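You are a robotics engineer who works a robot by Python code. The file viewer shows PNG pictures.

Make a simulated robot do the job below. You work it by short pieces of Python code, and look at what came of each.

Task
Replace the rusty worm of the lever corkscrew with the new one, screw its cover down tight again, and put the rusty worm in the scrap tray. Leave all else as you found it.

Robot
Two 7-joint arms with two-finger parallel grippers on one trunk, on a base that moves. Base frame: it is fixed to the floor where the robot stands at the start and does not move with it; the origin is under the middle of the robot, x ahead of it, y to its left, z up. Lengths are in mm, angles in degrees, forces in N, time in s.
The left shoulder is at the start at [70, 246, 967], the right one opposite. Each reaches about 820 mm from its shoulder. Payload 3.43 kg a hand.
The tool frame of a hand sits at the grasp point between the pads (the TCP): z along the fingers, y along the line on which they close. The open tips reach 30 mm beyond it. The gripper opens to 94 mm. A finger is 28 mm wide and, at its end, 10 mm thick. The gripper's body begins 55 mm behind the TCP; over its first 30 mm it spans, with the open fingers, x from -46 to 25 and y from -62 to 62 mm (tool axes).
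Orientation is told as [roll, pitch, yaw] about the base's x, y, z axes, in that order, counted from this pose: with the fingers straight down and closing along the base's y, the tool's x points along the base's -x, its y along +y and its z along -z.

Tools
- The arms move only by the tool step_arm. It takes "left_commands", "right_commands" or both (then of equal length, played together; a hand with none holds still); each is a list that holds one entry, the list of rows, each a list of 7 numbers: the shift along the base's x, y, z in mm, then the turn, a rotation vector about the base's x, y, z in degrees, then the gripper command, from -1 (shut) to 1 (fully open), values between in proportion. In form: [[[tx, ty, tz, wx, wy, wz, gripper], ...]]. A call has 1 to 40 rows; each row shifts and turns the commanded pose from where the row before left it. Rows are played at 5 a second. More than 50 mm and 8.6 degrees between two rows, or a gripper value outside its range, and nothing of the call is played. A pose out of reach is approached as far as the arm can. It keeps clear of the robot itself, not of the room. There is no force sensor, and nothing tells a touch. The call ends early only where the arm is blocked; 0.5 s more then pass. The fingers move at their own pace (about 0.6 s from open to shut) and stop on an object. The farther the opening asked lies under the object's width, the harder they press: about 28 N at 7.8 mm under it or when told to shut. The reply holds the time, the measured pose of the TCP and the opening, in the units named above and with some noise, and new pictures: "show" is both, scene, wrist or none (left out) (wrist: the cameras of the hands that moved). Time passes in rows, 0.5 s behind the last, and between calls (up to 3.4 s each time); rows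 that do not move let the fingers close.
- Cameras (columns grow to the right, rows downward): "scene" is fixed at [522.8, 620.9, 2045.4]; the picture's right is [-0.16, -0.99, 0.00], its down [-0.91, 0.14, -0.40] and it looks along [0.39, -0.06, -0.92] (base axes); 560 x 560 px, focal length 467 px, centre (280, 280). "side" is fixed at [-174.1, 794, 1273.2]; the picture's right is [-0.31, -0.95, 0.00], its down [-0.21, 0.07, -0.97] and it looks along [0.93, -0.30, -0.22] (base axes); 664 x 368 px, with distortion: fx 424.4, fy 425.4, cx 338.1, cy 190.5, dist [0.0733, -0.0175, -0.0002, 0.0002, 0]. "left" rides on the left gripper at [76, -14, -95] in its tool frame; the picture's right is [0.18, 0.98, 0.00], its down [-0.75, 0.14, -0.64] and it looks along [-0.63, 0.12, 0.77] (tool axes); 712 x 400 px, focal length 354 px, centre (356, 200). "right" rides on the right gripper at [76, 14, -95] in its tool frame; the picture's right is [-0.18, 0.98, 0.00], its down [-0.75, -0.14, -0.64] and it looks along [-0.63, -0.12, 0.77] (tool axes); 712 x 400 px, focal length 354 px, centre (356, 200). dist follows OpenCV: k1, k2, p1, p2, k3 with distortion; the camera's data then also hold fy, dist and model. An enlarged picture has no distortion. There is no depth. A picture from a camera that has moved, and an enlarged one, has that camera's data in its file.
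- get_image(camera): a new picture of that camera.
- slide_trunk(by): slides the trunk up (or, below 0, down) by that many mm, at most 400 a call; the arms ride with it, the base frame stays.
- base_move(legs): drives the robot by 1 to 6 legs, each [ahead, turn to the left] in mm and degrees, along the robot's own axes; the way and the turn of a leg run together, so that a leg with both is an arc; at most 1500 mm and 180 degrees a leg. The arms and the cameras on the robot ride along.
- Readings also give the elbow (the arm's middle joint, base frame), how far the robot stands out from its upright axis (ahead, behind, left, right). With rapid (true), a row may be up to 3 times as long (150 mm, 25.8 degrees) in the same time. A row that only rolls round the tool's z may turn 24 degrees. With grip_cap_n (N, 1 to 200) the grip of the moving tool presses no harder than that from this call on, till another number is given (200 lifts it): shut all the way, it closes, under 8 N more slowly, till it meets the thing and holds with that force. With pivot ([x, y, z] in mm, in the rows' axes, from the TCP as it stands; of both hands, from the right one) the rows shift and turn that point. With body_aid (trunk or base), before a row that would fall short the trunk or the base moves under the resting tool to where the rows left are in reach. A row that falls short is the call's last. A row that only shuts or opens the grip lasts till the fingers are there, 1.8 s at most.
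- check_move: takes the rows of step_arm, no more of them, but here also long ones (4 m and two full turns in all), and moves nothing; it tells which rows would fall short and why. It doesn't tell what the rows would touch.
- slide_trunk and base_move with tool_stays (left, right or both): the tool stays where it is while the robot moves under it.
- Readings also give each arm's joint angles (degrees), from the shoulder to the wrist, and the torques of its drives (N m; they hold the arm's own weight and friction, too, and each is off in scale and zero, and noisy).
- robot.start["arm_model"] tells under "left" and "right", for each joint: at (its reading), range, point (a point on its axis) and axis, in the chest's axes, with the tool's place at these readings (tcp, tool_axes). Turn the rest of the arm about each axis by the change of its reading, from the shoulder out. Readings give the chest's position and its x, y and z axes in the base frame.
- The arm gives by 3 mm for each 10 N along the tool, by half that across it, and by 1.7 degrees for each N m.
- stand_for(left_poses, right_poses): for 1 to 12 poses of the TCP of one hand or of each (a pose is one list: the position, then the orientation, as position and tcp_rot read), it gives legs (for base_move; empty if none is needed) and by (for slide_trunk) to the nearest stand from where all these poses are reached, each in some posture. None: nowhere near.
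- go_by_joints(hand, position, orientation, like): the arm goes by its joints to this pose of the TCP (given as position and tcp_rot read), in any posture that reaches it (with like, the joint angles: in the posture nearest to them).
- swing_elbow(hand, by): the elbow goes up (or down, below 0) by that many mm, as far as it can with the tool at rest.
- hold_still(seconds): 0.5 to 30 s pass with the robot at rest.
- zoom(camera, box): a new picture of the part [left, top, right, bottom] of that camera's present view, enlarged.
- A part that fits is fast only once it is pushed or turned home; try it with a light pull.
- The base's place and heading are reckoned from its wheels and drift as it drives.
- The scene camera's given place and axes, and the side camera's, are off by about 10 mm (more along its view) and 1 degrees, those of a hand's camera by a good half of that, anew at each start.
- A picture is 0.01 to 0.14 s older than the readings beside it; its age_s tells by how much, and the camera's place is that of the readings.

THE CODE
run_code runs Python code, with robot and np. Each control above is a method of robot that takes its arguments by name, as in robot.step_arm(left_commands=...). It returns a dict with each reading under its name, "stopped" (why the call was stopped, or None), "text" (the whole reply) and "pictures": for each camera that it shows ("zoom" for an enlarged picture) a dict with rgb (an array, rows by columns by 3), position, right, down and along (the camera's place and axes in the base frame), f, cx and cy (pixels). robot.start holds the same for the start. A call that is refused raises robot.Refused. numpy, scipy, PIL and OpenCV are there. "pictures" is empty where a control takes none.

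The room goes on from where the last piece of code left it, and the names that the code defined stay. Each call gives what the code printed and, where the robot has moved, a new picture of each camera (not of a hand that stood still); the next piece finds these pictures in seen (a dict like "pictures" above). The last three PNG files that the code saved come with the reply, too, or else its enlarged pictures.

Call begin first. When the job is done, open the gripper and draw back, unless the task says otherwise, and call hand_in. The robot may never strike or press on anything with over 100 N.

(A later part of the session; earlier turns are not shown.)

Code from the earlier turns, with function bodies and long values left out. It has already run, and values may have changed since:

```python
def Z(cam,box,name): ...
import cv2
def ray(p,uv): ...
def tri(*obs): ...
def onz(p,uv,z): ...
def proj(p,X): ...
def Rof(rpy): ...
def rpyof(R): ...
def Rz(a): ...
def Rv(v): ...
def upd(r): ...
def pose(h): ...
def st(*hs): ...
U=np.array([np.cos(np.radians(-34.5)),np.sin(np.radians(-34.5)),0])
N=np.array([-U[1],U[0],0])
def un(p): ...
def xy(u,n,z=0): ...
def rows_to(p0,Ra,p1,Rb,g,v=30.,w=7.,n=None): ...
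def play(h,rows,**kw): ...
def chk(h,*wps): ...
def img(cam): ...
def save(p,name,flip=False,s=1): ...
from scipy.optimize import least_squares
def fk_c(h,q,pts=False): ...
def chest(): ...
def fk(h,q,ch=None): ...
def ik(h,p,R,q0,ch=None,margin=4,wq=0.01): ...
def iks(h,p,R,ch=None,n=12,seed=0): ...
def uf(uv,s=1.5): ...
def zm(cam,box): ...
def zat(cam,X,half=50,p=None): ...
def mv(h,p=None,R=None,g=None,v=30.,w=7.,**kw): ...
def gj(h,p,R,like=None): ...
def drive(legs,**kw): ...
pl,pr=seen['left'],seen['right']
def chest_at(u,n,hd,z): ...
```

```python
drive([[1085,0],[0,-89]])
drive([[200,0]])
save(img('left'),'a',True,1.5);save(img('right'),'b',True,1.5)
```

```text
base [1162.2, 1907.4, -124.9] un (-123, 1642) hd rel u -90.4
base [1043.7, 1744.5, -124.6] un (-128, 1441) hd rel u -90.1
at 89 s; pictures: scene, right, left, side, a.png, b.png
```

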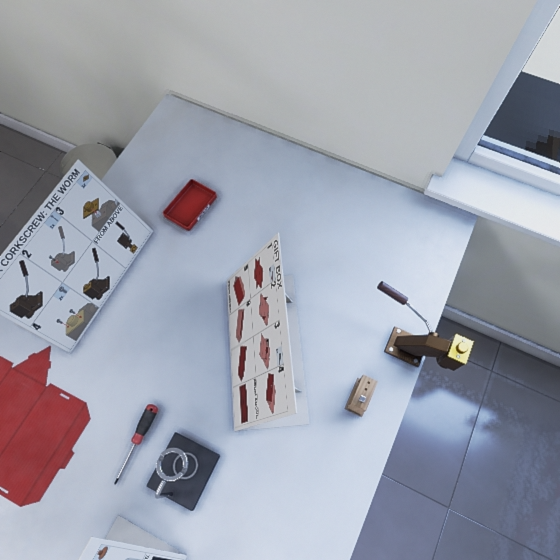

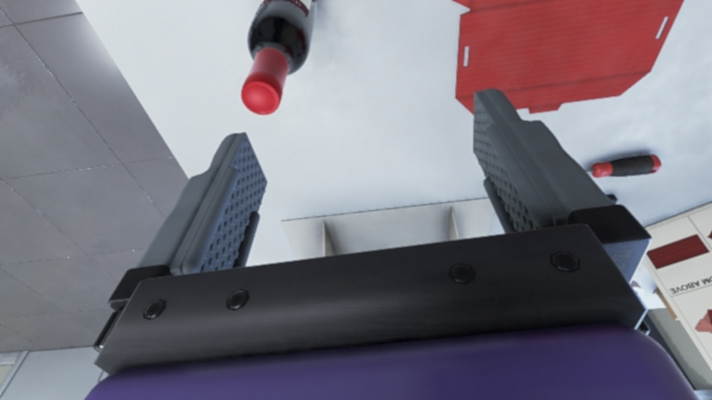

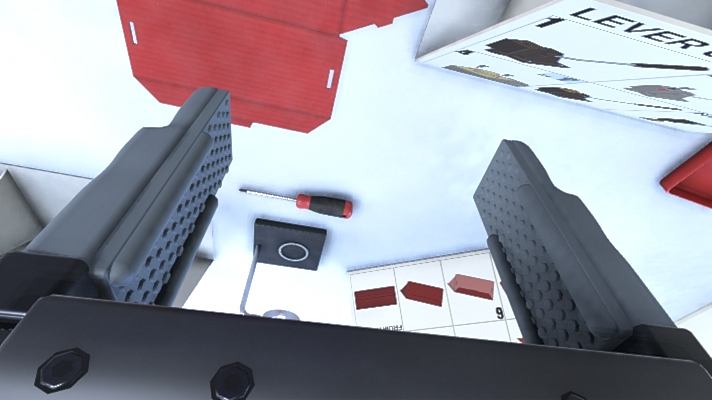

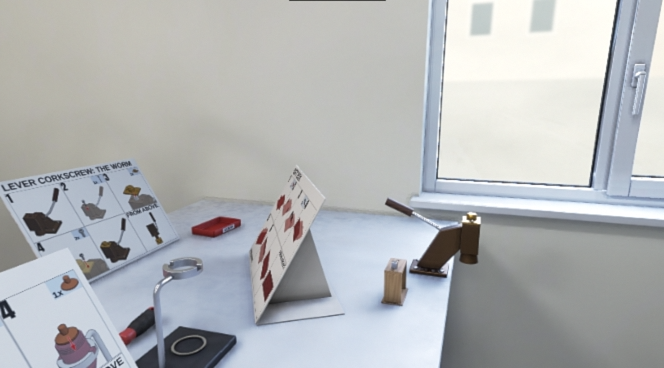

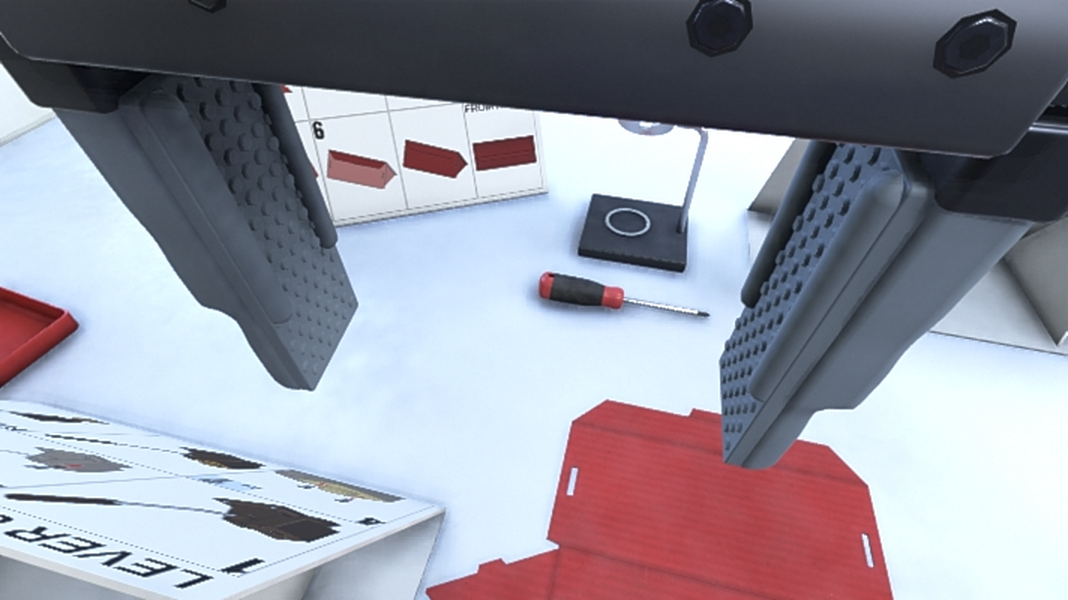

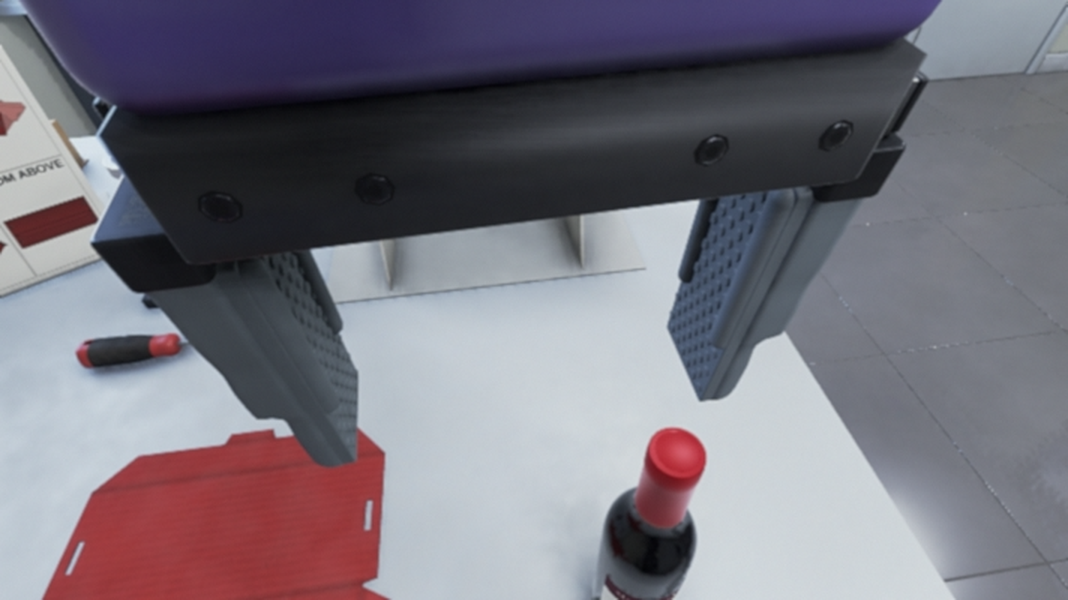

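```python
pl,pr=seen['left'],seen['right']
P,e=tri((pl,uf((540,285))),(pr,uf((78,355))));print('end',P,e,un(P))
P,e=tri((pl,uf((623,298))),(pr,uf((180,345))));print('ferrule',P,e,un(P))
print('tip',un(onz(pl,uf((710,316)),800)),'end',un(onz(pl,uf((540,285)),812)))
o,d=ray(pr,uf((676,452)))
for z in(1060,1080,1100,1120):print(z,un(o+d*(z-o[2])/d[2]))
print('card foot',un(onz(pl,uf((443,508)),797)))
print(un(pose('left')[0]),un(pose('right')[0]))
```

```text
end [750.  867.9 810.4] [2.9, 2.9] (127, 552)
ferrule [663.1 924.1 802.2] [5.1, 5.1] (23, 549)
tip (-83, 549) end (127, 550)
1060 (-392, 926)
1080 (-384, 936)
1100 (-377, 945)
1120 (-370, 955)
card foot (164, 836)
(71, 940) (-328, 942)
at 89 s; pictures: none, as the robot has not moved
```

```python
p,R=pose('right');mv('right',p+[0,0,70]+R@np.array([0,0,0])+N*-30)
drive([[135,0],[0,-28]])
st()
Rg=Rof([0,0,-34.5])   # tool x toward -U (toward the tip), closing along N
Rg2=Rof([0,0,145.5])
for R in(Rg,Rg2):
    print(chk('left',(xy(60,700,1130),R),(xy(50,555,950),R),(xy(45,550,828),R)))
```

```text
base [969.5, 1633.2, -153.1] un (-126, 1307) hd rel u -118.6
left [613.3, 1225.5, 1178.2] [-0.2, -5.0, -152.8] open 94.2 q [163.7, 6.1, 11.5, 101.1, 8.1, -69.8, 33.7] elb [935.3, 1310.0, 1486.9]
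right [404.4, 1567.2, 1247.6] [0.2, -5.0, -153.1] open 94.1 q [161.6, 4.9, 12.2, 85.7, 15.4, -85.9, 37.4] elb [678.5, 1779.9, 1480.8]
base [969.5, 1633.2, -153.1] chest [967.5, 1633.0, 1216.3] out [573.0, 272.0, 327.0, 323.0] t 93.8
every row is in reach
every row is in reach
at 94 s; pictures: scene, right, left, side
```

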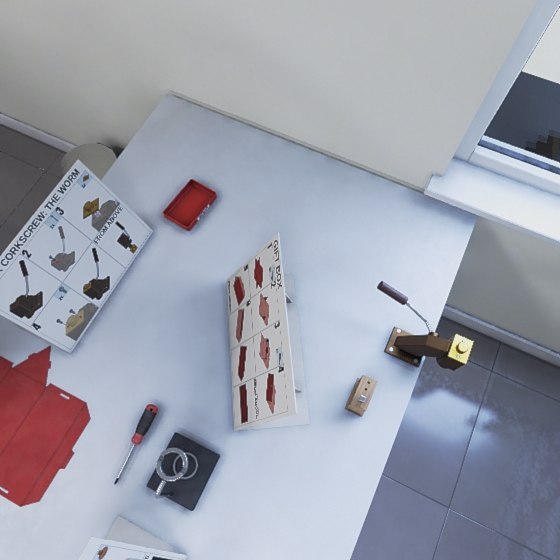

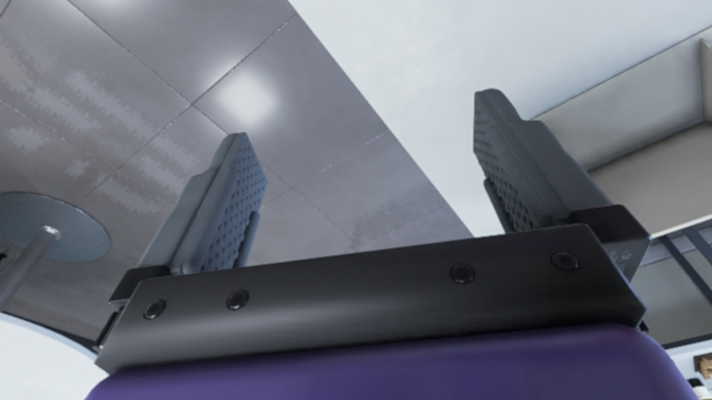

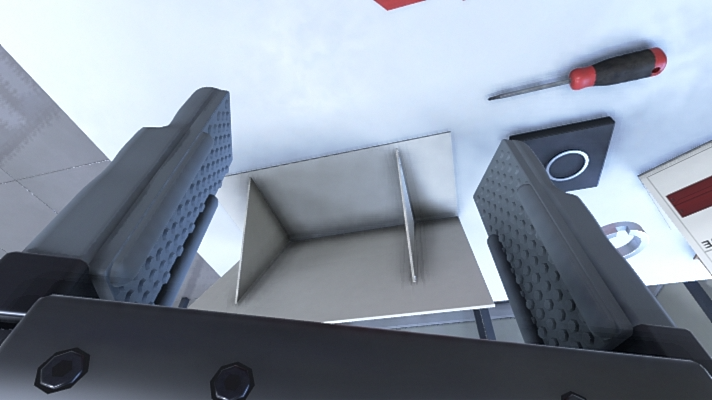

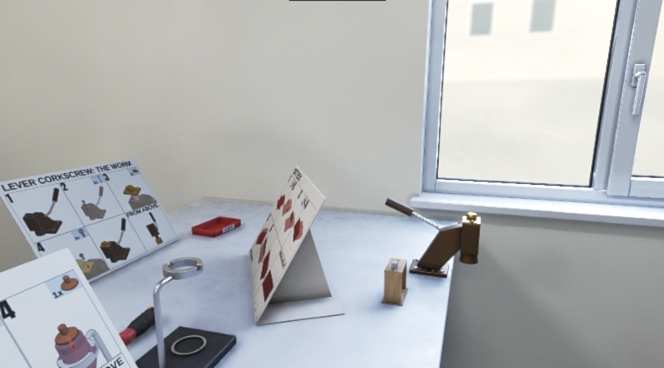

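```python
mv('left',xy(20,700,1130),Rof([0,0,-90]),v=40,w=8)
mv('left',xy(20,620,1040),Rg,v=30,w=8)
A1=img('left');save(A1,'a',s=1.5)
mv('left',xy(0,555,930),Rg)
A2=img('left');save(A2,'b',s=1.5)
st('left')
```

```text
left [649.6, 941.8, 927.8] [0.0, -0.3, -34.7] open 94.2 q [109.0, 14.2, -20.7, 54.4, 35.8, -65.7, 105.8] elb [813.1, 1186.6, 1282.6]
base [969.5, 1633.2, -153.1] chest [968.0, 1633.6, 1218.5] out [673.0, 272.0, 524.0, 322.0] t 100.5
at 101 s; pictures: scene, left, side, a.png, b.png
```

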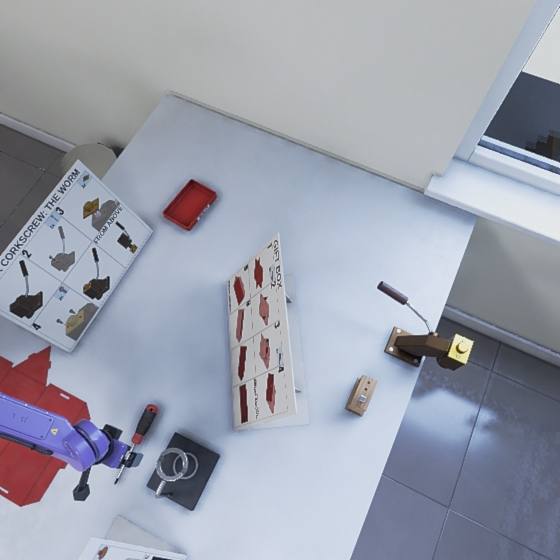

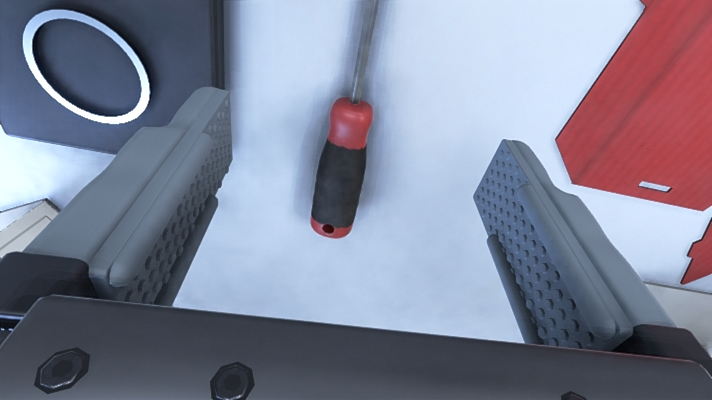

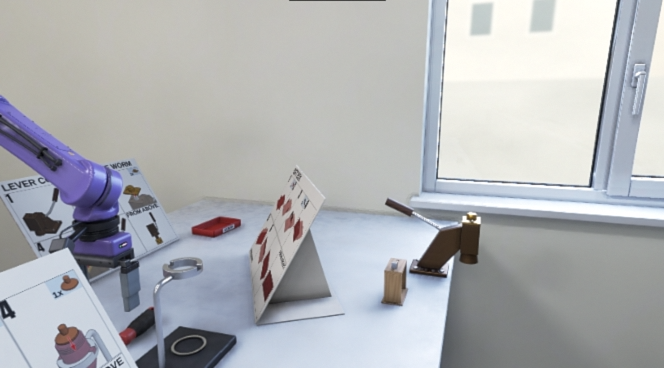

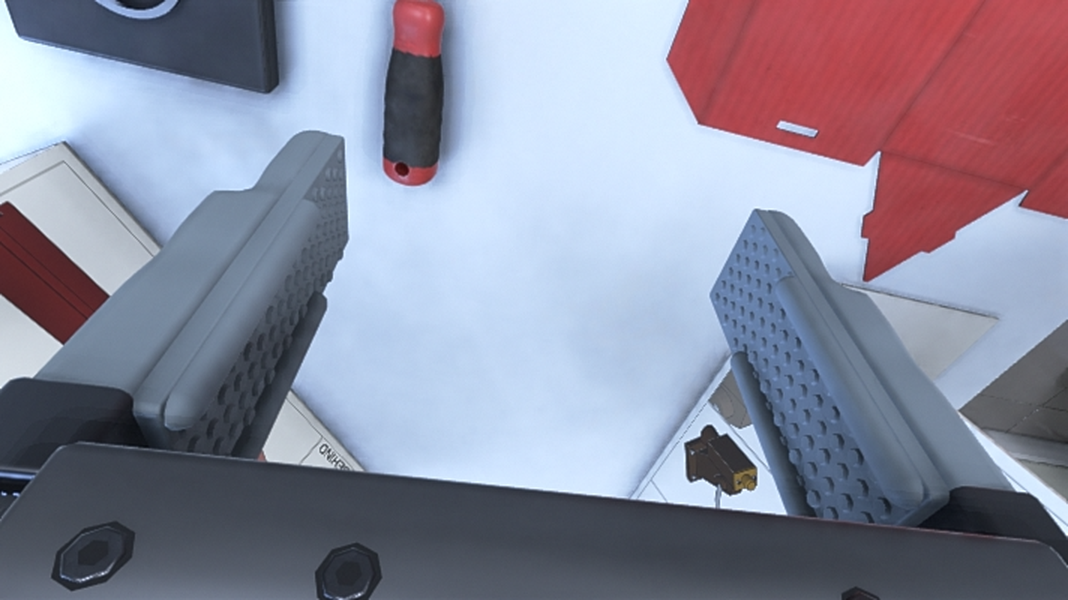

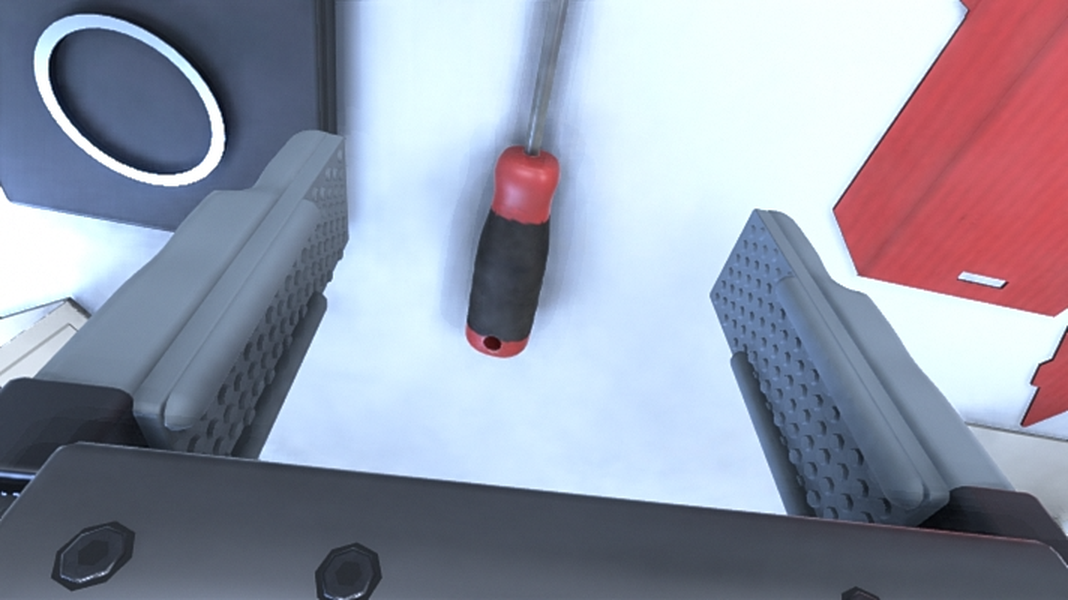

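```python
mv('left',xy(0,600,940),Rof([0,0,-110]))
A3=img('left');save(A3,'a',s=1.5)
f=lambda uv:(uv[0]/1.5,uv[1]/1.5)
for n,a1,a2 in [('card corner',(667,60),(833,208)),('card corner2',(698,123),(858,274)),('hole',(402,169),(492,343)),('slot',(797,129),(982,280))]:
    P,e=tri((A1,f(a1)),(A2,f(a2)));print(n,P,e,un(P))
```

```text
card corner [ 744.  1046.2  815.2] [0.3, 0.3] (21, 696)
card corner2 [ 786.8 1054.2  816.5] [0.2, 0.2] (51, 726)
hole [730.5 885.  846.4] [0.0, 0.0] (101, 555)
slot [ 814.1 1108.9  817.8] [0.2, 0.2] (43, 787)
at 103 s; pictures: scene, left, side, a.png
```

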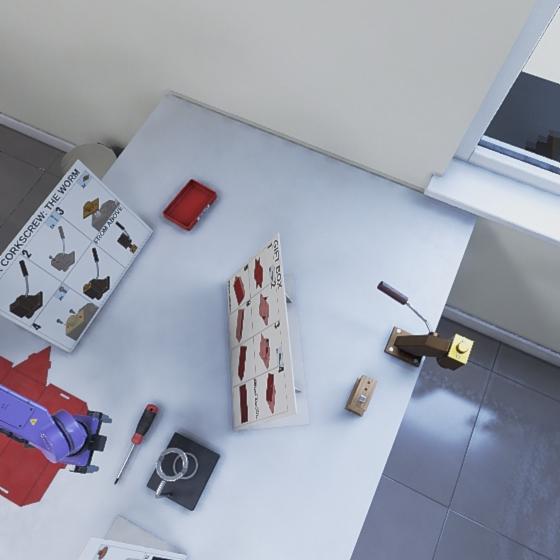

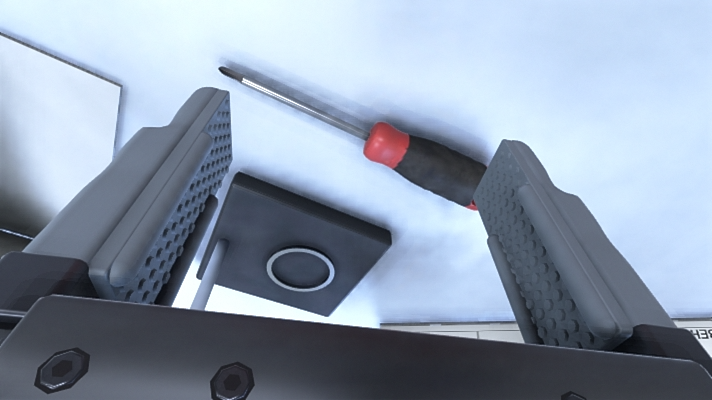

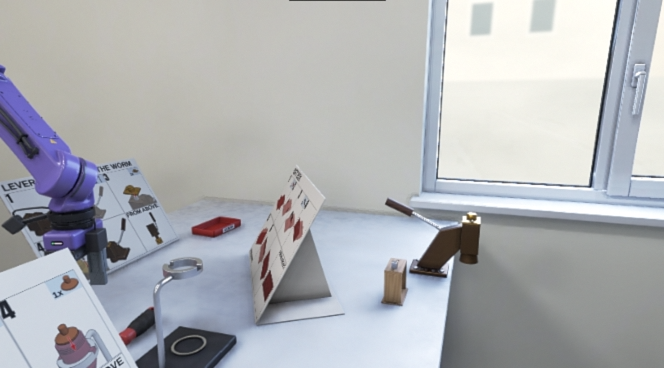

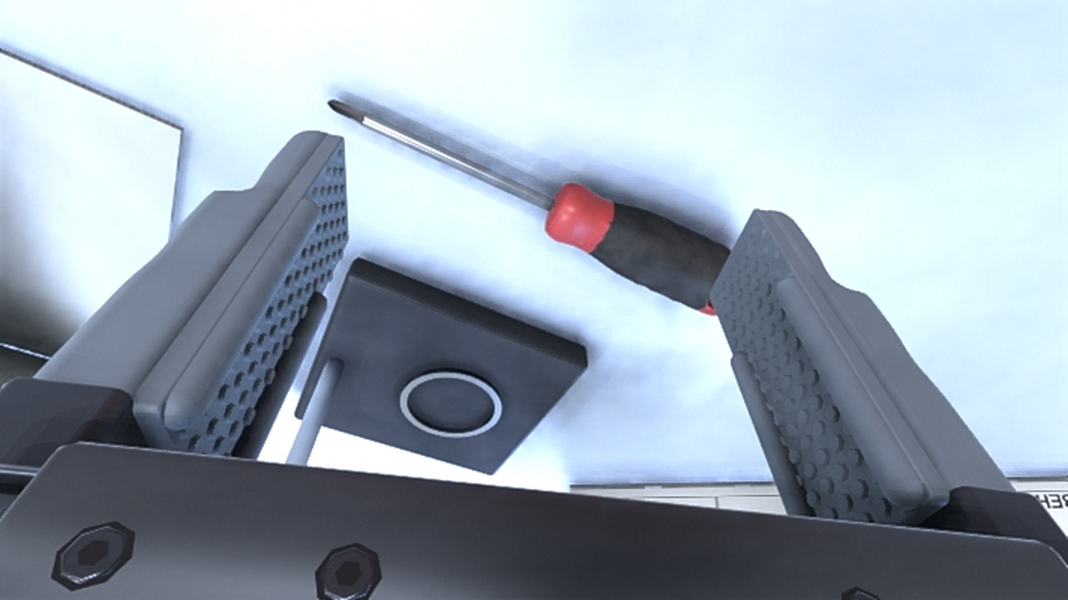

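```python
def toolcam(p,h):
    t,R=pose(h);q=dict(p);q['position']=R.T@(p['position']-t)
    for k in('right','down','along'):q[k]=R.T@p[k]
    return q
tc=toolcam(A3,'left');print({k:v for k,v in tc.items() if k!='rgb'})
for X in[(14,-47,30),(-14,-47,30),(14,47,30),(-14,47,30)]:print(X,proj(tc,X))
for n,a2,a3 in [('shaft root',(535,151),(553,203)),('ring base c',(130,100),(451,403))]:
    P,e=tri((A2,f(a2)),(A3,f(a3)));print(n,P,e,un(P))
P,e=tri((A1,f((272,77))),(A3,f((585,363))));print('base corner',P,e,un(P))
P=onz(A3,f((328,103)),820);print('tip',P,un(P))
save(zm('left',[170,70,310,180]),'a');save(zm('left',[430,120,570,230]),'b')
```

```text
{'position': array([ 76.50893366, -13.95226832, -94.65187415]), 'right': array([0.18360523, 0.98292625, 0.00146896]), 'down': array([-0.75449479,  0.14185917, -0.64069908]), 'along': array([-0.63011383,  0.11644989,  0.76769819]), 'f': 354.0, 'cx': 356.0, 'cy': 200.0, 'age_s': 0.087}
(14, -47, 30) [237.91218125  99.14234549]
(-14, -47, 30) [239.68243132 161.32769964]
(14, 47, 30) [477.04794335 140.10799796]
(-14, 47, 30) [452.29840219 193.51203635]
shaft root [669.4 932.7 810.5] [3.1, 3.1] (23, 560)
ring base c [583.1 793.9 809.4] [2.0, 2.0] (31, 397)
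base corner [668.5 836.4 825.4] [7.8, 7.8] (77, 480)
tip [587.9 994.9 820. ] (-79, 565)
at 103 s; pictures: a.png, b.png
```

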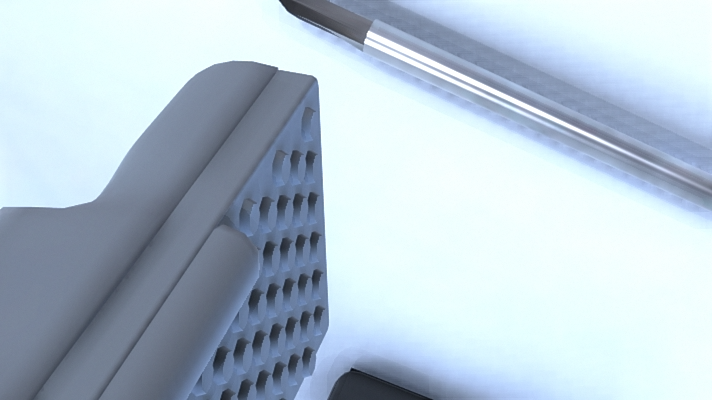

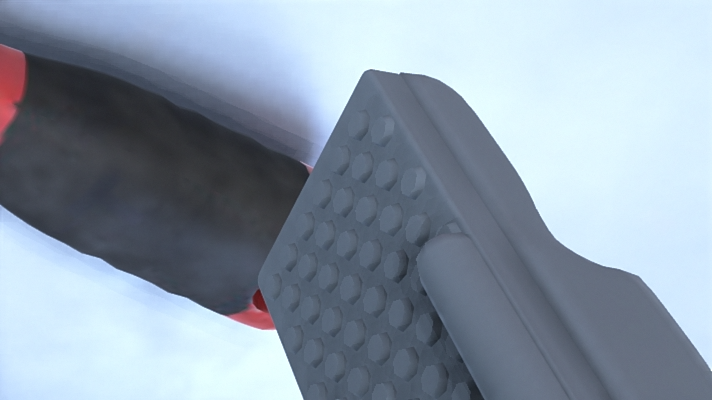

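```python
def look_pose(target,yaw,pitch,roll,dist,h='left'):
    # tool pose that puts the target at a free spot of the hand camera's picture
    R=Rof([roll,pitch,yaw])
    c=np.array([76,-14 if h=='left' else 14,-95.]);d=np.array([-0.47,0.09 if h=='left' else -0.09,0.88]);d/=np.linalg.norm(d)
    return np.array(target)-R@(c+d*dist),R
T0=xy(10,745,808)
cal=[]
views=[(-34.5,0,0,260),(-34.5,-20,0,230),(-80,0,0,280),(-124,0,0,240),(-124,-25,0,300),(-124,15,0,260),(-170,0,15,250),(-214,0,0,260),(-214,-15,-15,300),(-250,0,0,260)]
for v in views:
    p,R=look_pose(T0,*v);print(v,un(p),p[2].round(),chk('left',(p,R))[:90])
```

```text
(-34.5, 0, 0, 260) (-36, 736) 941.0 every row is in reach
(-34.5, -20, 0, 230) (-57, 738) 898.0 every row is in reach
(-80, 0, 0, 280) (-37, 777) 959.0 every row is in reach
(-124, 0, 0, 240) (2, 782) 924.0 every row is in reach
(-124, -25, 0, 300) (-4, 875) 933.0 left hand would fall short: row 1 (row 1: joint 4 at its end (1 is at the shoulder); short
(-124, 15, 0, 260) (1, 755) 949.0 every row is in reach
(-170, 0, 15, 250) (11, 803) 926.0 every row is in reach
(-214, 0, 0, 260) (56, 755) 941.0 every row is in reach
(-214, -15, -15, 300) (116, 715) 952.0 every row is in reach
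(-250, 0, 0, 260) (53, 726) 941.0 every row is in reach
at 103 s; pictures: scene, side
```

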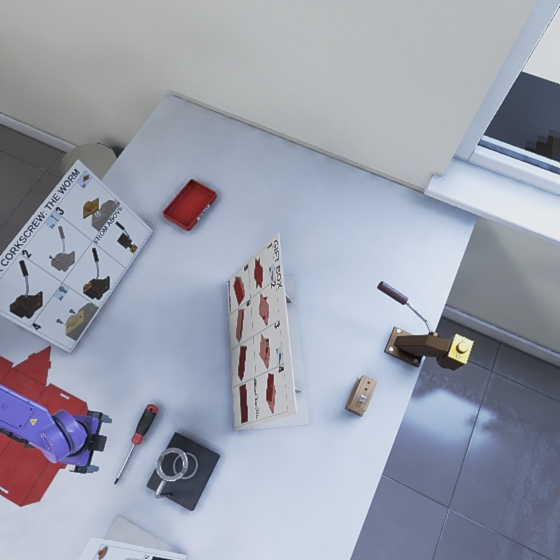

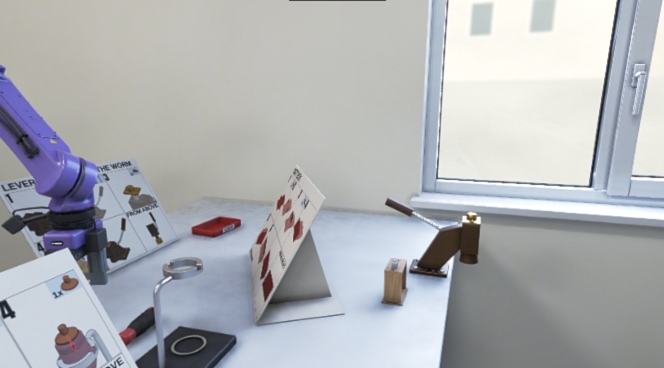

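```python
T0=xy(-15,740,808)
views=[(-34.5,0,0,260),(-34.5,-20,0,230),(-80,0,0,280),(-124,0,0,230),(-124,-15,0,270),(-124,20,0,260),(-170,0,15,250),(-214,0,0,260),(-214,-15,-15,280),(-250,0,0,260)]
def snap(h):
    r=upd(robot.hold_still(seconds=0.5))
    r=robot.get_image(camera=h);p=r['pictures'][h]
    return p
for v in views:
    p,R=look_pose(T0,*v)
    c=chk('left',(p,R))
    if 'every' not in c: print(v,c[:100]);continue
    mv('left',p,R,w=8);cal.append(snap('left'))
def sheet(ps,name,cols=3,s=0.6):
    ims=[cv2.resize(p['rgb'] if isinstance(p,dict) else p,None,fx=s,fy=s,interpolation=cv2.INTER_AREA) for p in ps]
    while len(ims)%cols: ims.append(np.zeros_like(ims[0]))
    save(np.vstack([np.hstack(ims[i:i+cols]) for i in range(0,len(ims),cols)]),name)
sheet(cal,'a');st('left')
print(robot.get_image(camera='left').keys())
```

```text
left [763.9, 1063.0, 940.6] [0.0, 0.1, 110.3] open 94.2 q [146.2, 57.6, 3.7, 108.0, -54.1, -60.2, -58.4] elb [1027.9, 1115.1, 1331.1]
base [969.5, 1633.2, -153.1] chest [968.7, 1632.3, 1218.2] out [573.0, 272.0, 565.0, 322.0] t 124.9
dict_keys(['stopped', 'text', 'taken', 'pictures'])
at 125 s; pictures: scene, left, side, a.png
```

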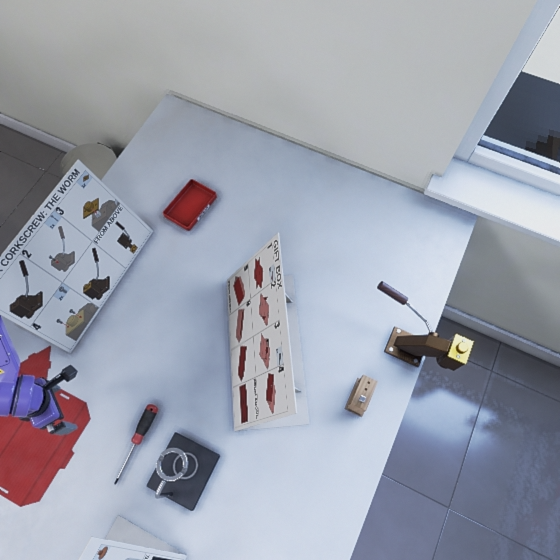

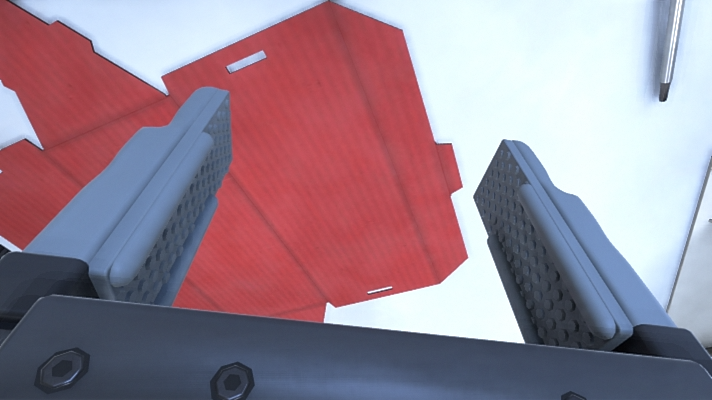

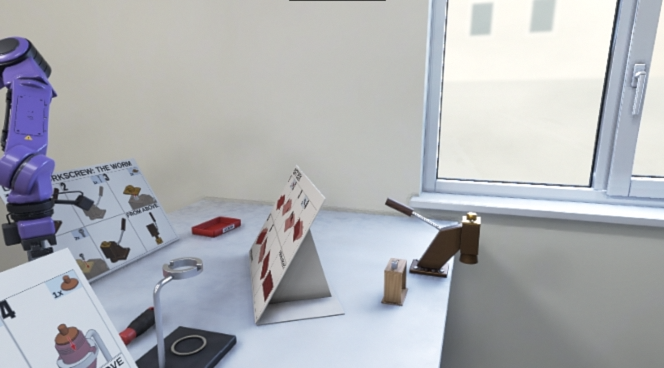

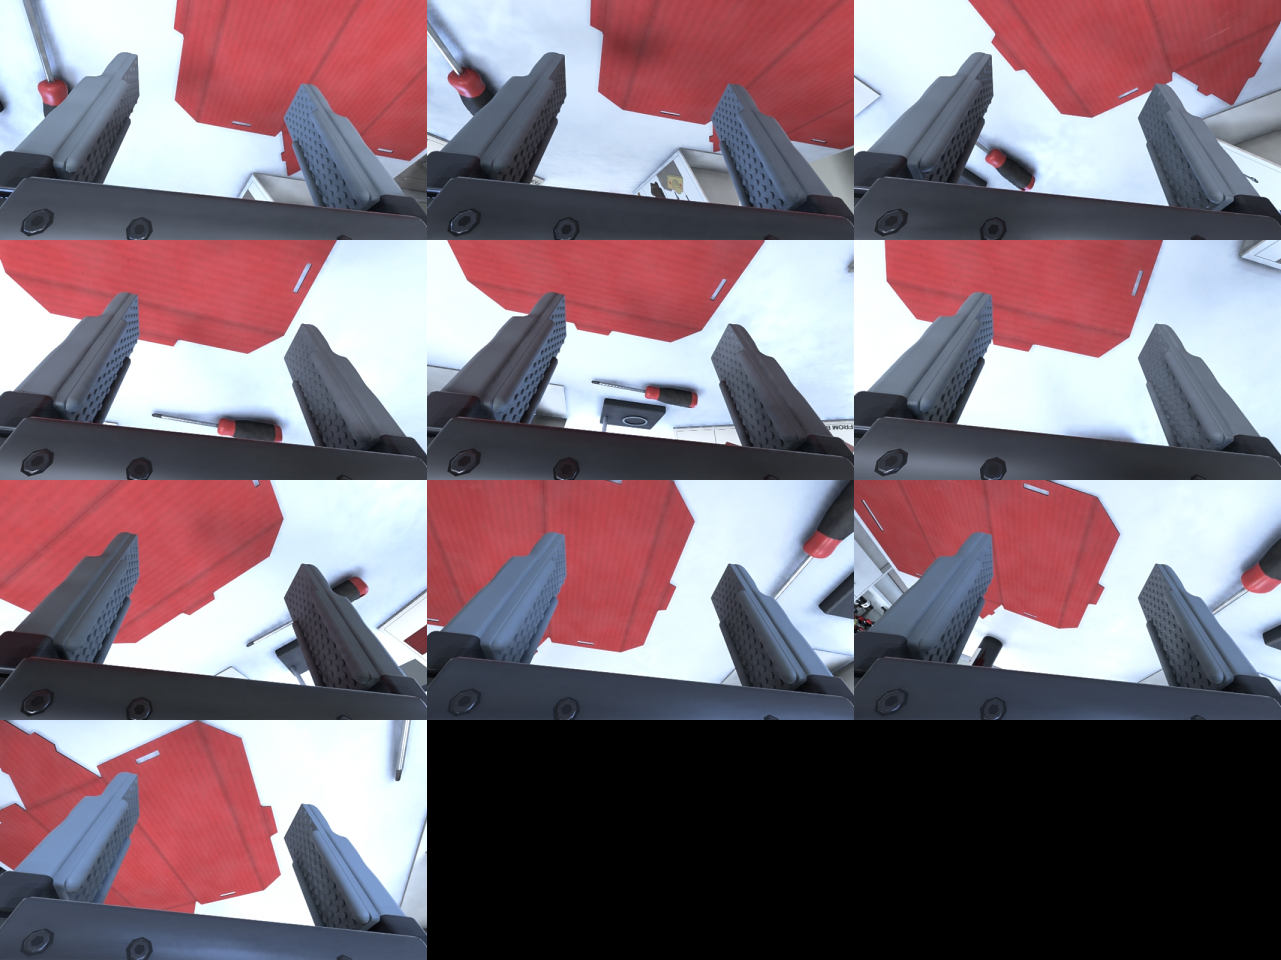

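```python
from scipy.spatial import cKDTree
FM={'left':[np.array([(0,252),(22,250),(135,127),(168,122),(195,87),(231,88),(233,160),(219,200),(178,306),(525,342),(486,240),(472,197),(502,138),(525,140),(558,188),(582,195),(672,325),(712,325),(712,400),(0,400)])],
    'right':[np.array([(80,400),(95,340),(108,298),(128,268),(190,177),(207,168),(222,135),(247,131),(268,183),(260,225),(248,266),(503,234),(484,180),(471,150),(474,89),(500,87),(524,118),(545,120),(612,203),(652,235),(645,320),(712,400)])]}
def outline(p,h):
    im=p['rgb'].astype(np.float32);red=im[...,0]-(im[...,1]+im[...,2])/2
    m=np.zeros(red.shape,np.uint8);cv2.fillPoly(m,[x.astype(np.int32) for x in FM[h]],1);m=cv2.dilate(m,np.ones((11,11)))
    lvl=np.median(red[(red>60)&(m==0)])*0.5
    s=4;big=cv2.resize(red,None,fx=s,fy=s,interpolation=cv2.INTER_LINEAR)
    cs,_=cv2.findContours((big>lvl).astype(np.uint8),cv2.RETR_LIST,cv2.CHAIN_APPROX_NONE)
    out=[]
    for c in cs:
        if len(c)<150:continue
        c=(c[:,0,:]+0.5)/s   # continuous coords, pixel centre at +0.5
        k=10;cs_=np.stack([np.convolve(np.r_[c[-k:,j],c[:,j],c[:k,j]],np.ones(7)/7,'same')[k:-k] for j in(0,1)],1)
        t=np.roll(cs_,-8,0)-np.roll(cs_,8,0)
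        a=np.c_[cs_,cs_+t/np.maximum(np.linalg.norm(t,axis=1,keepdims=True),1e-6)][::6]
        ok=(a[:,0]>3)&(a[:,0]<709)&(a[:,1]>3)&(a[:,1]<397)
        a=a[ok];a=a[m[a[:,1].astype(int),a[:,0].astype(int)]==0];out.append(a)
    return np.vstack(out)
def cam_fix(p,d):
    C=np.stack([p['right'],p['down'],p['along']],1);u_,_,v_=np.linalg.svd(C);C=u_@v_
    q=dict(p);q['position']=p['position']+C@d[:3];C2=C@Rv(d[3:6])
    q['right'],q['down'],q['along']=C2.T
    return q
def bp(p,uv,z):
    D=np.outer((uv[:,0]-p['cx'])/p['f'],p['right'])+np.outer((uv[:,1]-p['cy'])/p['f'],p['down'])+p['along']
    return (p['position']+D*((z-p['position'][2])/D[:,2])[:,None])[:,:2]
def calib(cal,h,z0=810,d0=np.zeros(6),roi=None,zfix=None):
    E=[outline(p,h) for p in cal]
    for i,p in enumerate(cal):
        P=bp(cam_fix(p,d0),E[i][:,:2],z0);uu=P@U[:2];nn=P@N[:2]-588
        E[i]=E[i][(nn>650)&(nn<1000)&(uu>-260)&(uu<140)]
    n=len(cal);x=np.r_[d0,z0,np.zeros(6*n)]
    def cams(x): return [cam_fix(cam_fix(p,x[7+6*i:13+6*i]),x[:6]) for i,p in enumerate(cal)]
    for it,(thr,sc_) in enumerate([(20,4),(12,2),(6,1),(3,.5),(2,.4),(1.5,.3)]):
        cs=cams(x);P=[bp(c,e[:,:2],x[6]) for c,e in zip(cs,E)];Tn=[bp(c,e[:,2:],x[6])-a for c,e,a in zip(cs,E,P)]
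        Tn=[t/np.linalg.norm(t,axis=1,keepdims=True) for t in Tn];M=[]
        for i in range(n):
            tr=cKDTree(np.c_[P[i],Tn[i]*15])
            for j in range(i+1,n):
                idx=np.arange(0,len(P[j]),4);dd,k=tr.query(np.c_[P[j][idx],Tn[j][idx]*15]);ok=dd<thr+2
                M.append((i,j,k[ok],idx[ok],np.c_[-Tn[i][k[ok],1],Tn[i][k[ok],0]]))
        def res(x):
            cs=cams(x);P=[bp(c,e[:,:2],x[6]) for c,e in zip(cs,E)]
            r=np.concatenate([((P[i][a]-P[j][b])*nr).sum(1) for i,j,a,b,nr in M])/sc_
            r=np.sign(r)*np.sqrt(np.log1p(r*r))*0.15
            pv=(x[7:].reshape(-1,6)/[.3,.3,.3,.08,.08,.08]).ravel()
            return np.r_[r,pv,x[:6]/[6,6,9,.7,.7,.7],[] if zfix is None else [(x[6]-zfix)/.5]]
        s=least_squares(res,x,max_nfev=12);x=s.x
        cs=cams(x);P=[bp(c,e[:,:2],x[6]) for c,e in zip(cs,E)]
        r=np.concatenate([((P[i][a]-P[j][b])*nr).sum(1) for i,j,a,b,nr in M])
        print(it,x[:7].round(2),len(r),np.median(abs(r)).round(3))
    cov=np.linalg.inv(s.jac.T@s.jac);print('sd',np.sqrt(np.diag(cov))[:7].round(2));print('per view rms',x[7:].reshape(-1,6).std(0).round(2))
    return x,P
xl,P=calib(cal+[A1,A2],'left')
DC={'left':xl[:6],'right':np.zeros(6)}
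tcf=cam_fix(tc,DC['left'])
for X in[(14,-47,30),(-14,-47,30),(14,47,30),(-14,47,30)]:print(X,proj(tcf,X))
print(tcf['position'])
```

```text
0 [-2.820e+00 -2.150e+00  1.479e+01 -1.500e-01 -8.000e-02 -1.900e-01
  8.021e+02] 4813 0.776
1 [-3.1000e+00 -2.3800e+00  1.5990e+01 -9.0000e-02 -3.0000e-02 -1.9000e-01
  8.0126e+02] 4579 0.452
2 [-2.990e+00 -2.530e+00  1.605e+01 -1.100e-01 -5.000e-02 -1.800e-01
  8.012e+02] 4436 0.256
3 [-2.7900e+00 -2.6500e+00  1.6020e+01 -1.2000e-01 -1.0000e-01 -1.4000e-01
  8.0117e+02] 4381 0.158
4 [-2.7400e+00 -2.7100e+00  1.6030e+01 -1.3000e-01 -1.2000e-01 -1.2000e-01
  8.0114e+02] 4348 0.14
5 [-2.680e+00 -2.780e+00  1.607e+01 -1.300e-01 -1.300e-01 -1.000e-01
  8.011e+02] 4327 0.124
sd [0.42 0.64 0.83 0.07 0.1  0.11 0.75]
per view rms [0.2  0.23 0.14 0.06 0.06 0.03]
(14, -47, 30) [230.70454249  92.56312138]
(-14, -47, 30) [233.71820884 163.02497405]
(14, 47, 30) [501.14798267 139.60993683]
(-14, 47, 30) [470.60450701 198.99297507]
[ 67.98840846 -15.10660088 -80.53287228]
at 125 s; pictures: none, as the robot has not moved
```

```python
def img(cam,raw=False):
    p=robot.get_image(camera=cam)['pictures'][cam]
    return p if raw or cam not in DC else cam_fix(p,DC[cam])
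def zm(cam,box):
    p=robot.zoom(camera=cam,box=[int(x) for x in box])['pictures']['zoom']
    return cam_fix(p,DC[cam]) if cam in DC else p
mv('left',xy(30,720,1060),Rof([0,0,-150]),w=8)
mv('left',xy(150,620,1130),Rof([0,0,-90]),w=8)
T1=xy(-120,930,801)
viewsR=[(-124,0,0,300),(-124,-20,0,260),(-80,0,0,260),(-34.5,0,0,280),(-34.5,-10,15,240),(0,0,0,260),(-170,0,0,260),(-214,0,0,280),(-214,10,15,250),(-250,0,0,260)]
p,R=pose('right');w0=(xy(-170,980,1230),Rof([0,0,-124]))
for v in viewsR:
    p,R=look_pose(T1,*v,h='right');print(v,un(p),p[2].round(),'cam',un(p+R@[100,14,-95]),chk('right',w0,(p,R))[:90])
st()
```

```text
(-124, 0, 0, 300) (-108, 995) 970.0 cam (-94, 1095) every row is in reach
(-124, -20, 0, 260) (-111, 1019) 911.0 cam (-99, 1146) right hand would fall short: row 2 (row 2: the arm would meet the robot's body; short by 6
(-80, 0, 0, 260) (-146, 969) 934.0 cam (-206, 1051) every row is in reach
(-34.5, 0, 0, 280) (-175, 941) 952.0 cam (-275, 955) every row is in reach
(-34.5, -10, 15, 240) (-176, 907) 907.0 cam (-291, 896) every row is in reach
(0, 0, 0, 260) (-163, 912) 934.0 cam (-254, 867) every row is in reach
(-170, 0, 0, 260) (-81, 956) 934.0 cam (1, 1016) every row is in reach
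(-214, 0, 0, 280) (-65, 919) 952.0 cam (36, 906) right hand would fall short: row 2 (row 2: the arm would meet the robot's body; short by 4
(-214, 10, 15, 250) (-101, 954) 929.0 cam (-19, 966) right hand would fall short: row 2 (row 2: the arm would meet the robot's body; short by 3
(-250, 0, 0, 260) (-88, 896) 934.0 cam (-15, 826) right hand would fall short: row 2 (row 2: the arm would meet the robot's body; short by 9
left [806.1, 910.5, 1130.8] [-0.2, 0.5, -90.0] open 94.2 q [153.6, 29.7, -25.2, 76.5, 9.6, -79.1, 53.9] elb [971.0, 1186.5, 1426.5]
right [403.7, 1566.4, 1247.6] [0.2, -5.0, -153.1] open 94.1 q [161.6, 4.9, 12.2, 85.8, 15.4, -85.7, 37.3] elb [679.0, 1781.6, 1483.5]
base [969.5, 1633.2, -153.1] chest [968.3, 1633.4, 1218.0] out [573.0, 272.0, 628.0, 322.0] t 130.0
at 130 s; pictures: scene, left, side
```

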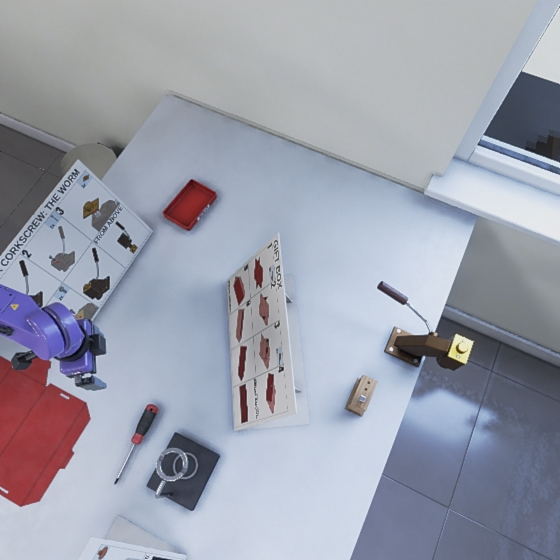

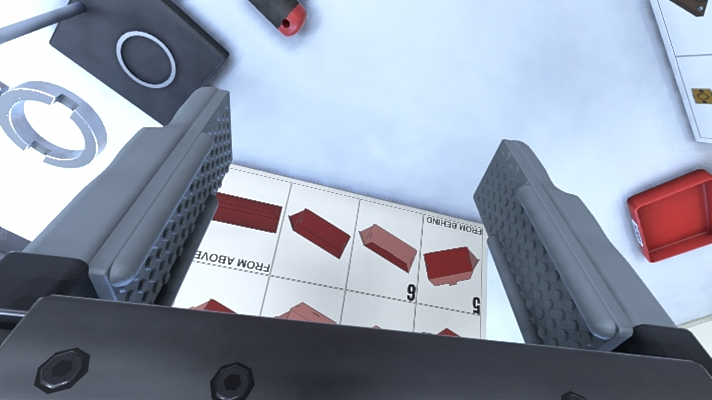

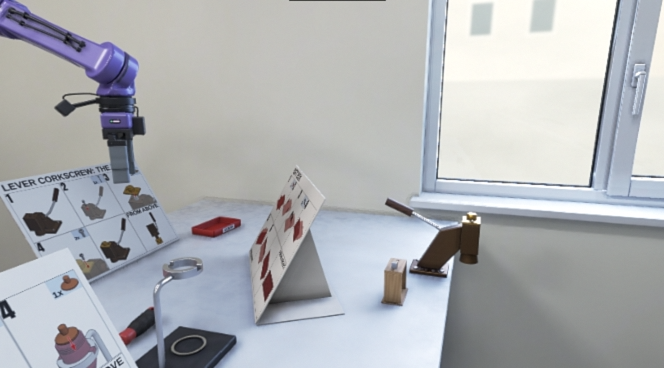

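```python
T1=xy(-85,830,801)
viewsR=[(-124,0,0,300),(-124,-18,0,260),(-124,12,0,230),(-80,0,0,240),(-50,0,0,280),(-50,-5,12,240),(-160,0,-12,260),(-190,0,0,280),(-214,0,12,240)]
mv('right',xy(-330,960,1250),Rof([0,0,-135]))
mv('right',xy(-130,900,1200),Rof([0,0,-124]))
calR=[]
for v in viewsR:
    p,R=look_pose(T1,*v,h='right')
    c=chk('right',(p,R))
    if 'every' not in c: print(v,c[:100]);continue
    mv('right',p,R,w=8);calR.append(snap('right'))
sheet(calR,'a');st('right')
xr,P=calib(calR,'right',z0=801,zfix=801.1)
DC['right']=xr[:6]
tcr=cam_fix(toolcam(calR[-1],'right'),DC['right'])
for X in[(14,-47,30),(-14,-47,30),(14,47,30),(-14,47,30)]:print(X,proj(tcr,X))
print(tcr['position'])
```

```text
(-124, 0, 0, 300) right hand would fall short: row 1 (row 1: joint 2 at its end (1 is at the shoulder); short by 45.0 
(-124, 12, 0, 230) right hand would fall short: row 1 (row 1: the arm would meet the robot's body; short by 58.0 mm and
(-80, 0, 0, 240) right hand would fall short: row 1 (row 1: the arm would meet the robot's body; short by 13.0 mm and
(-50, -5, 12, 240) right hand would fall short: row 1 (row 1: joint 2 at its end (1 is at the shoulder); short by 29.0 
(-160, 0, -12, 260) right hand would fall short: row 1 (row 1: the arm would meet the robot's body; short by 98.0 mm and
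(-190, 0, 0, 280) right hand would fall short: row 1 (row 1: the arm would meet the robot's body; short by 92.0 mm and
(-214, 0, 12, 240) right hand would fall short: row 1 (row 1: the arm would meet the robot's body; short by 47.0 mm and
right [706.7, 1267.5, 950.9] [0.0, 0.0, -50.0] open 94.1 q [84.4, -20.0, 82.3, 62.6, -61.6, -99.2, 10.7] elb [621.8, 1588.6, 1191.8]
base [969.5, 1633.2, -153.1] chest [968.5, 1633.6, 1216.0] out [534.0, 272.0, 628.0, 316.0] t 141.2
0 [ 5.0000e-02  1.4500e+00  6.5000e-01 -1.4000e-01 -0.0000e+00 -2.0000e-02
  8.0109e+02] 29 0.578
1 [-3.8000e-01  1.8500e+00  8.4000e-01 -1.7000e-01 -3.0000e-02 -4.0000e-02
  8.0109e+02] 26 0.44
2 [-8.1000e-01  2.2200e+00  1.0400e+00 -2.0000e-01 -6.0000e-02 -4.0000e-02
  8.0109e+02] 25 0.258
3 [-1.0900e+00  2.4400e+00  1.2300e+00 -1.9000e-01 -6.0000e-02 -1.0000e-02
  8.0109e+02] 25 0.13
4 [-1.1700e+00  2.4700e+00  1.2800e+00 -1.9000e-01 -6.0000e-02 -0.0000e+00
  8.0109e+02] 25 0.11
5 [-1.2400e+00  2.4900e+00  1.3300e+00 -1.9000e-01 -6.0000e-02  1.0000e-02
  8.0109e+02] 24 0.112
sd [2.8  2.89 8.61 0.37 0.55 0.49 0.5 ]
per view rms [0. 0. 0. 0. 0. 0.]
(14, -47, 30) [241.53043658 130.46002472]
(-14, -47, 30) [265.7541545  184.94009647]
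(14, 47, 30) [482.13246172  88.42919163]
(-14, 47, 30) [479.49499114 152.09032445]
[ 74.10170703  11.23059301 -96.47231165]
at 141 s; pictures: scene, right, side, a.png
```

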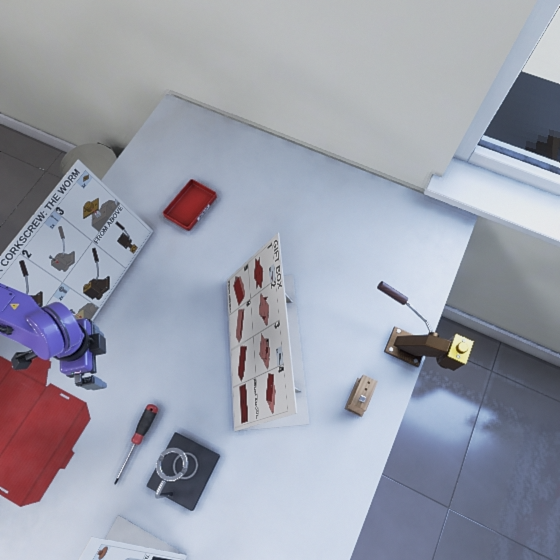

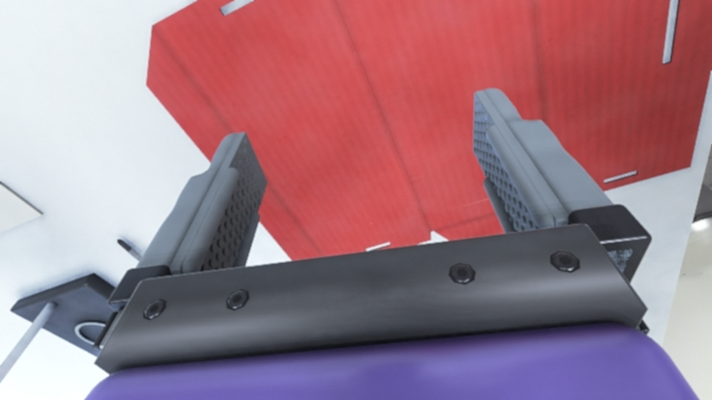

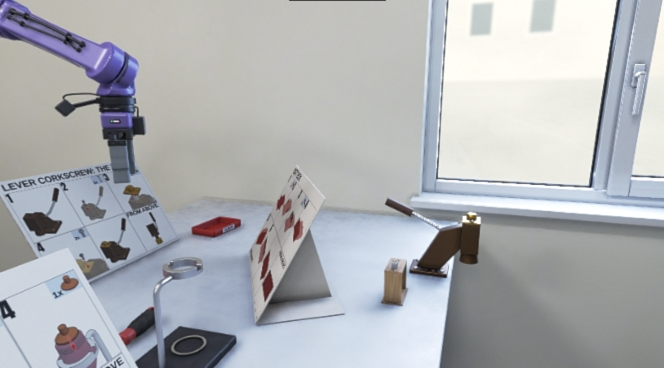

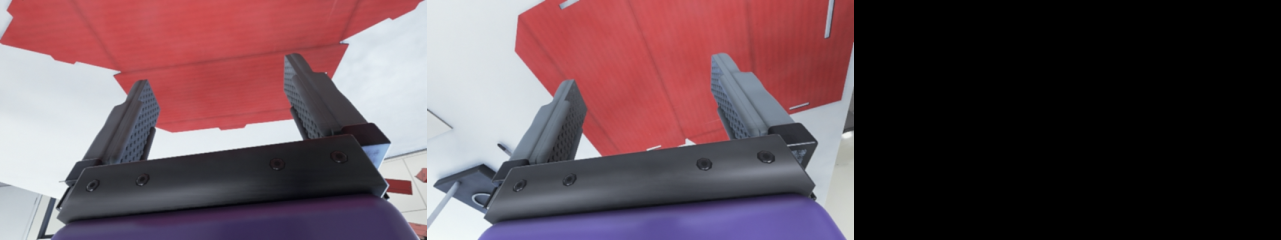

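```python
DC['right']=np.zeros(6)
p,R=pose('right')
print(chk('right',(p+[0,0,130],R),(xy(-200,900,1230),Rof([0,0,-90])),(xy(-520,950,1260),Rof([0,-5,-153]))))
mv('right',p+[0,0,130],R);st('right')
```

```text
every row is in reach
right [706.2, 1265.5, 1081.8] [0.1, 0.0, -50.1] open 94.1 q [98.5, -19.7, 90.9, 62.9, -45.4, -112.1, 16.6] elb [619.2, 1588.1, 1257.5]
base [969.5, 1633.2, -153.1] chest [968.7, 1632.8, 1216.9] out [534.0, 272.0, 628.0, 315.0] t 142.7
at 143 s; pictures: scene, right, side
```

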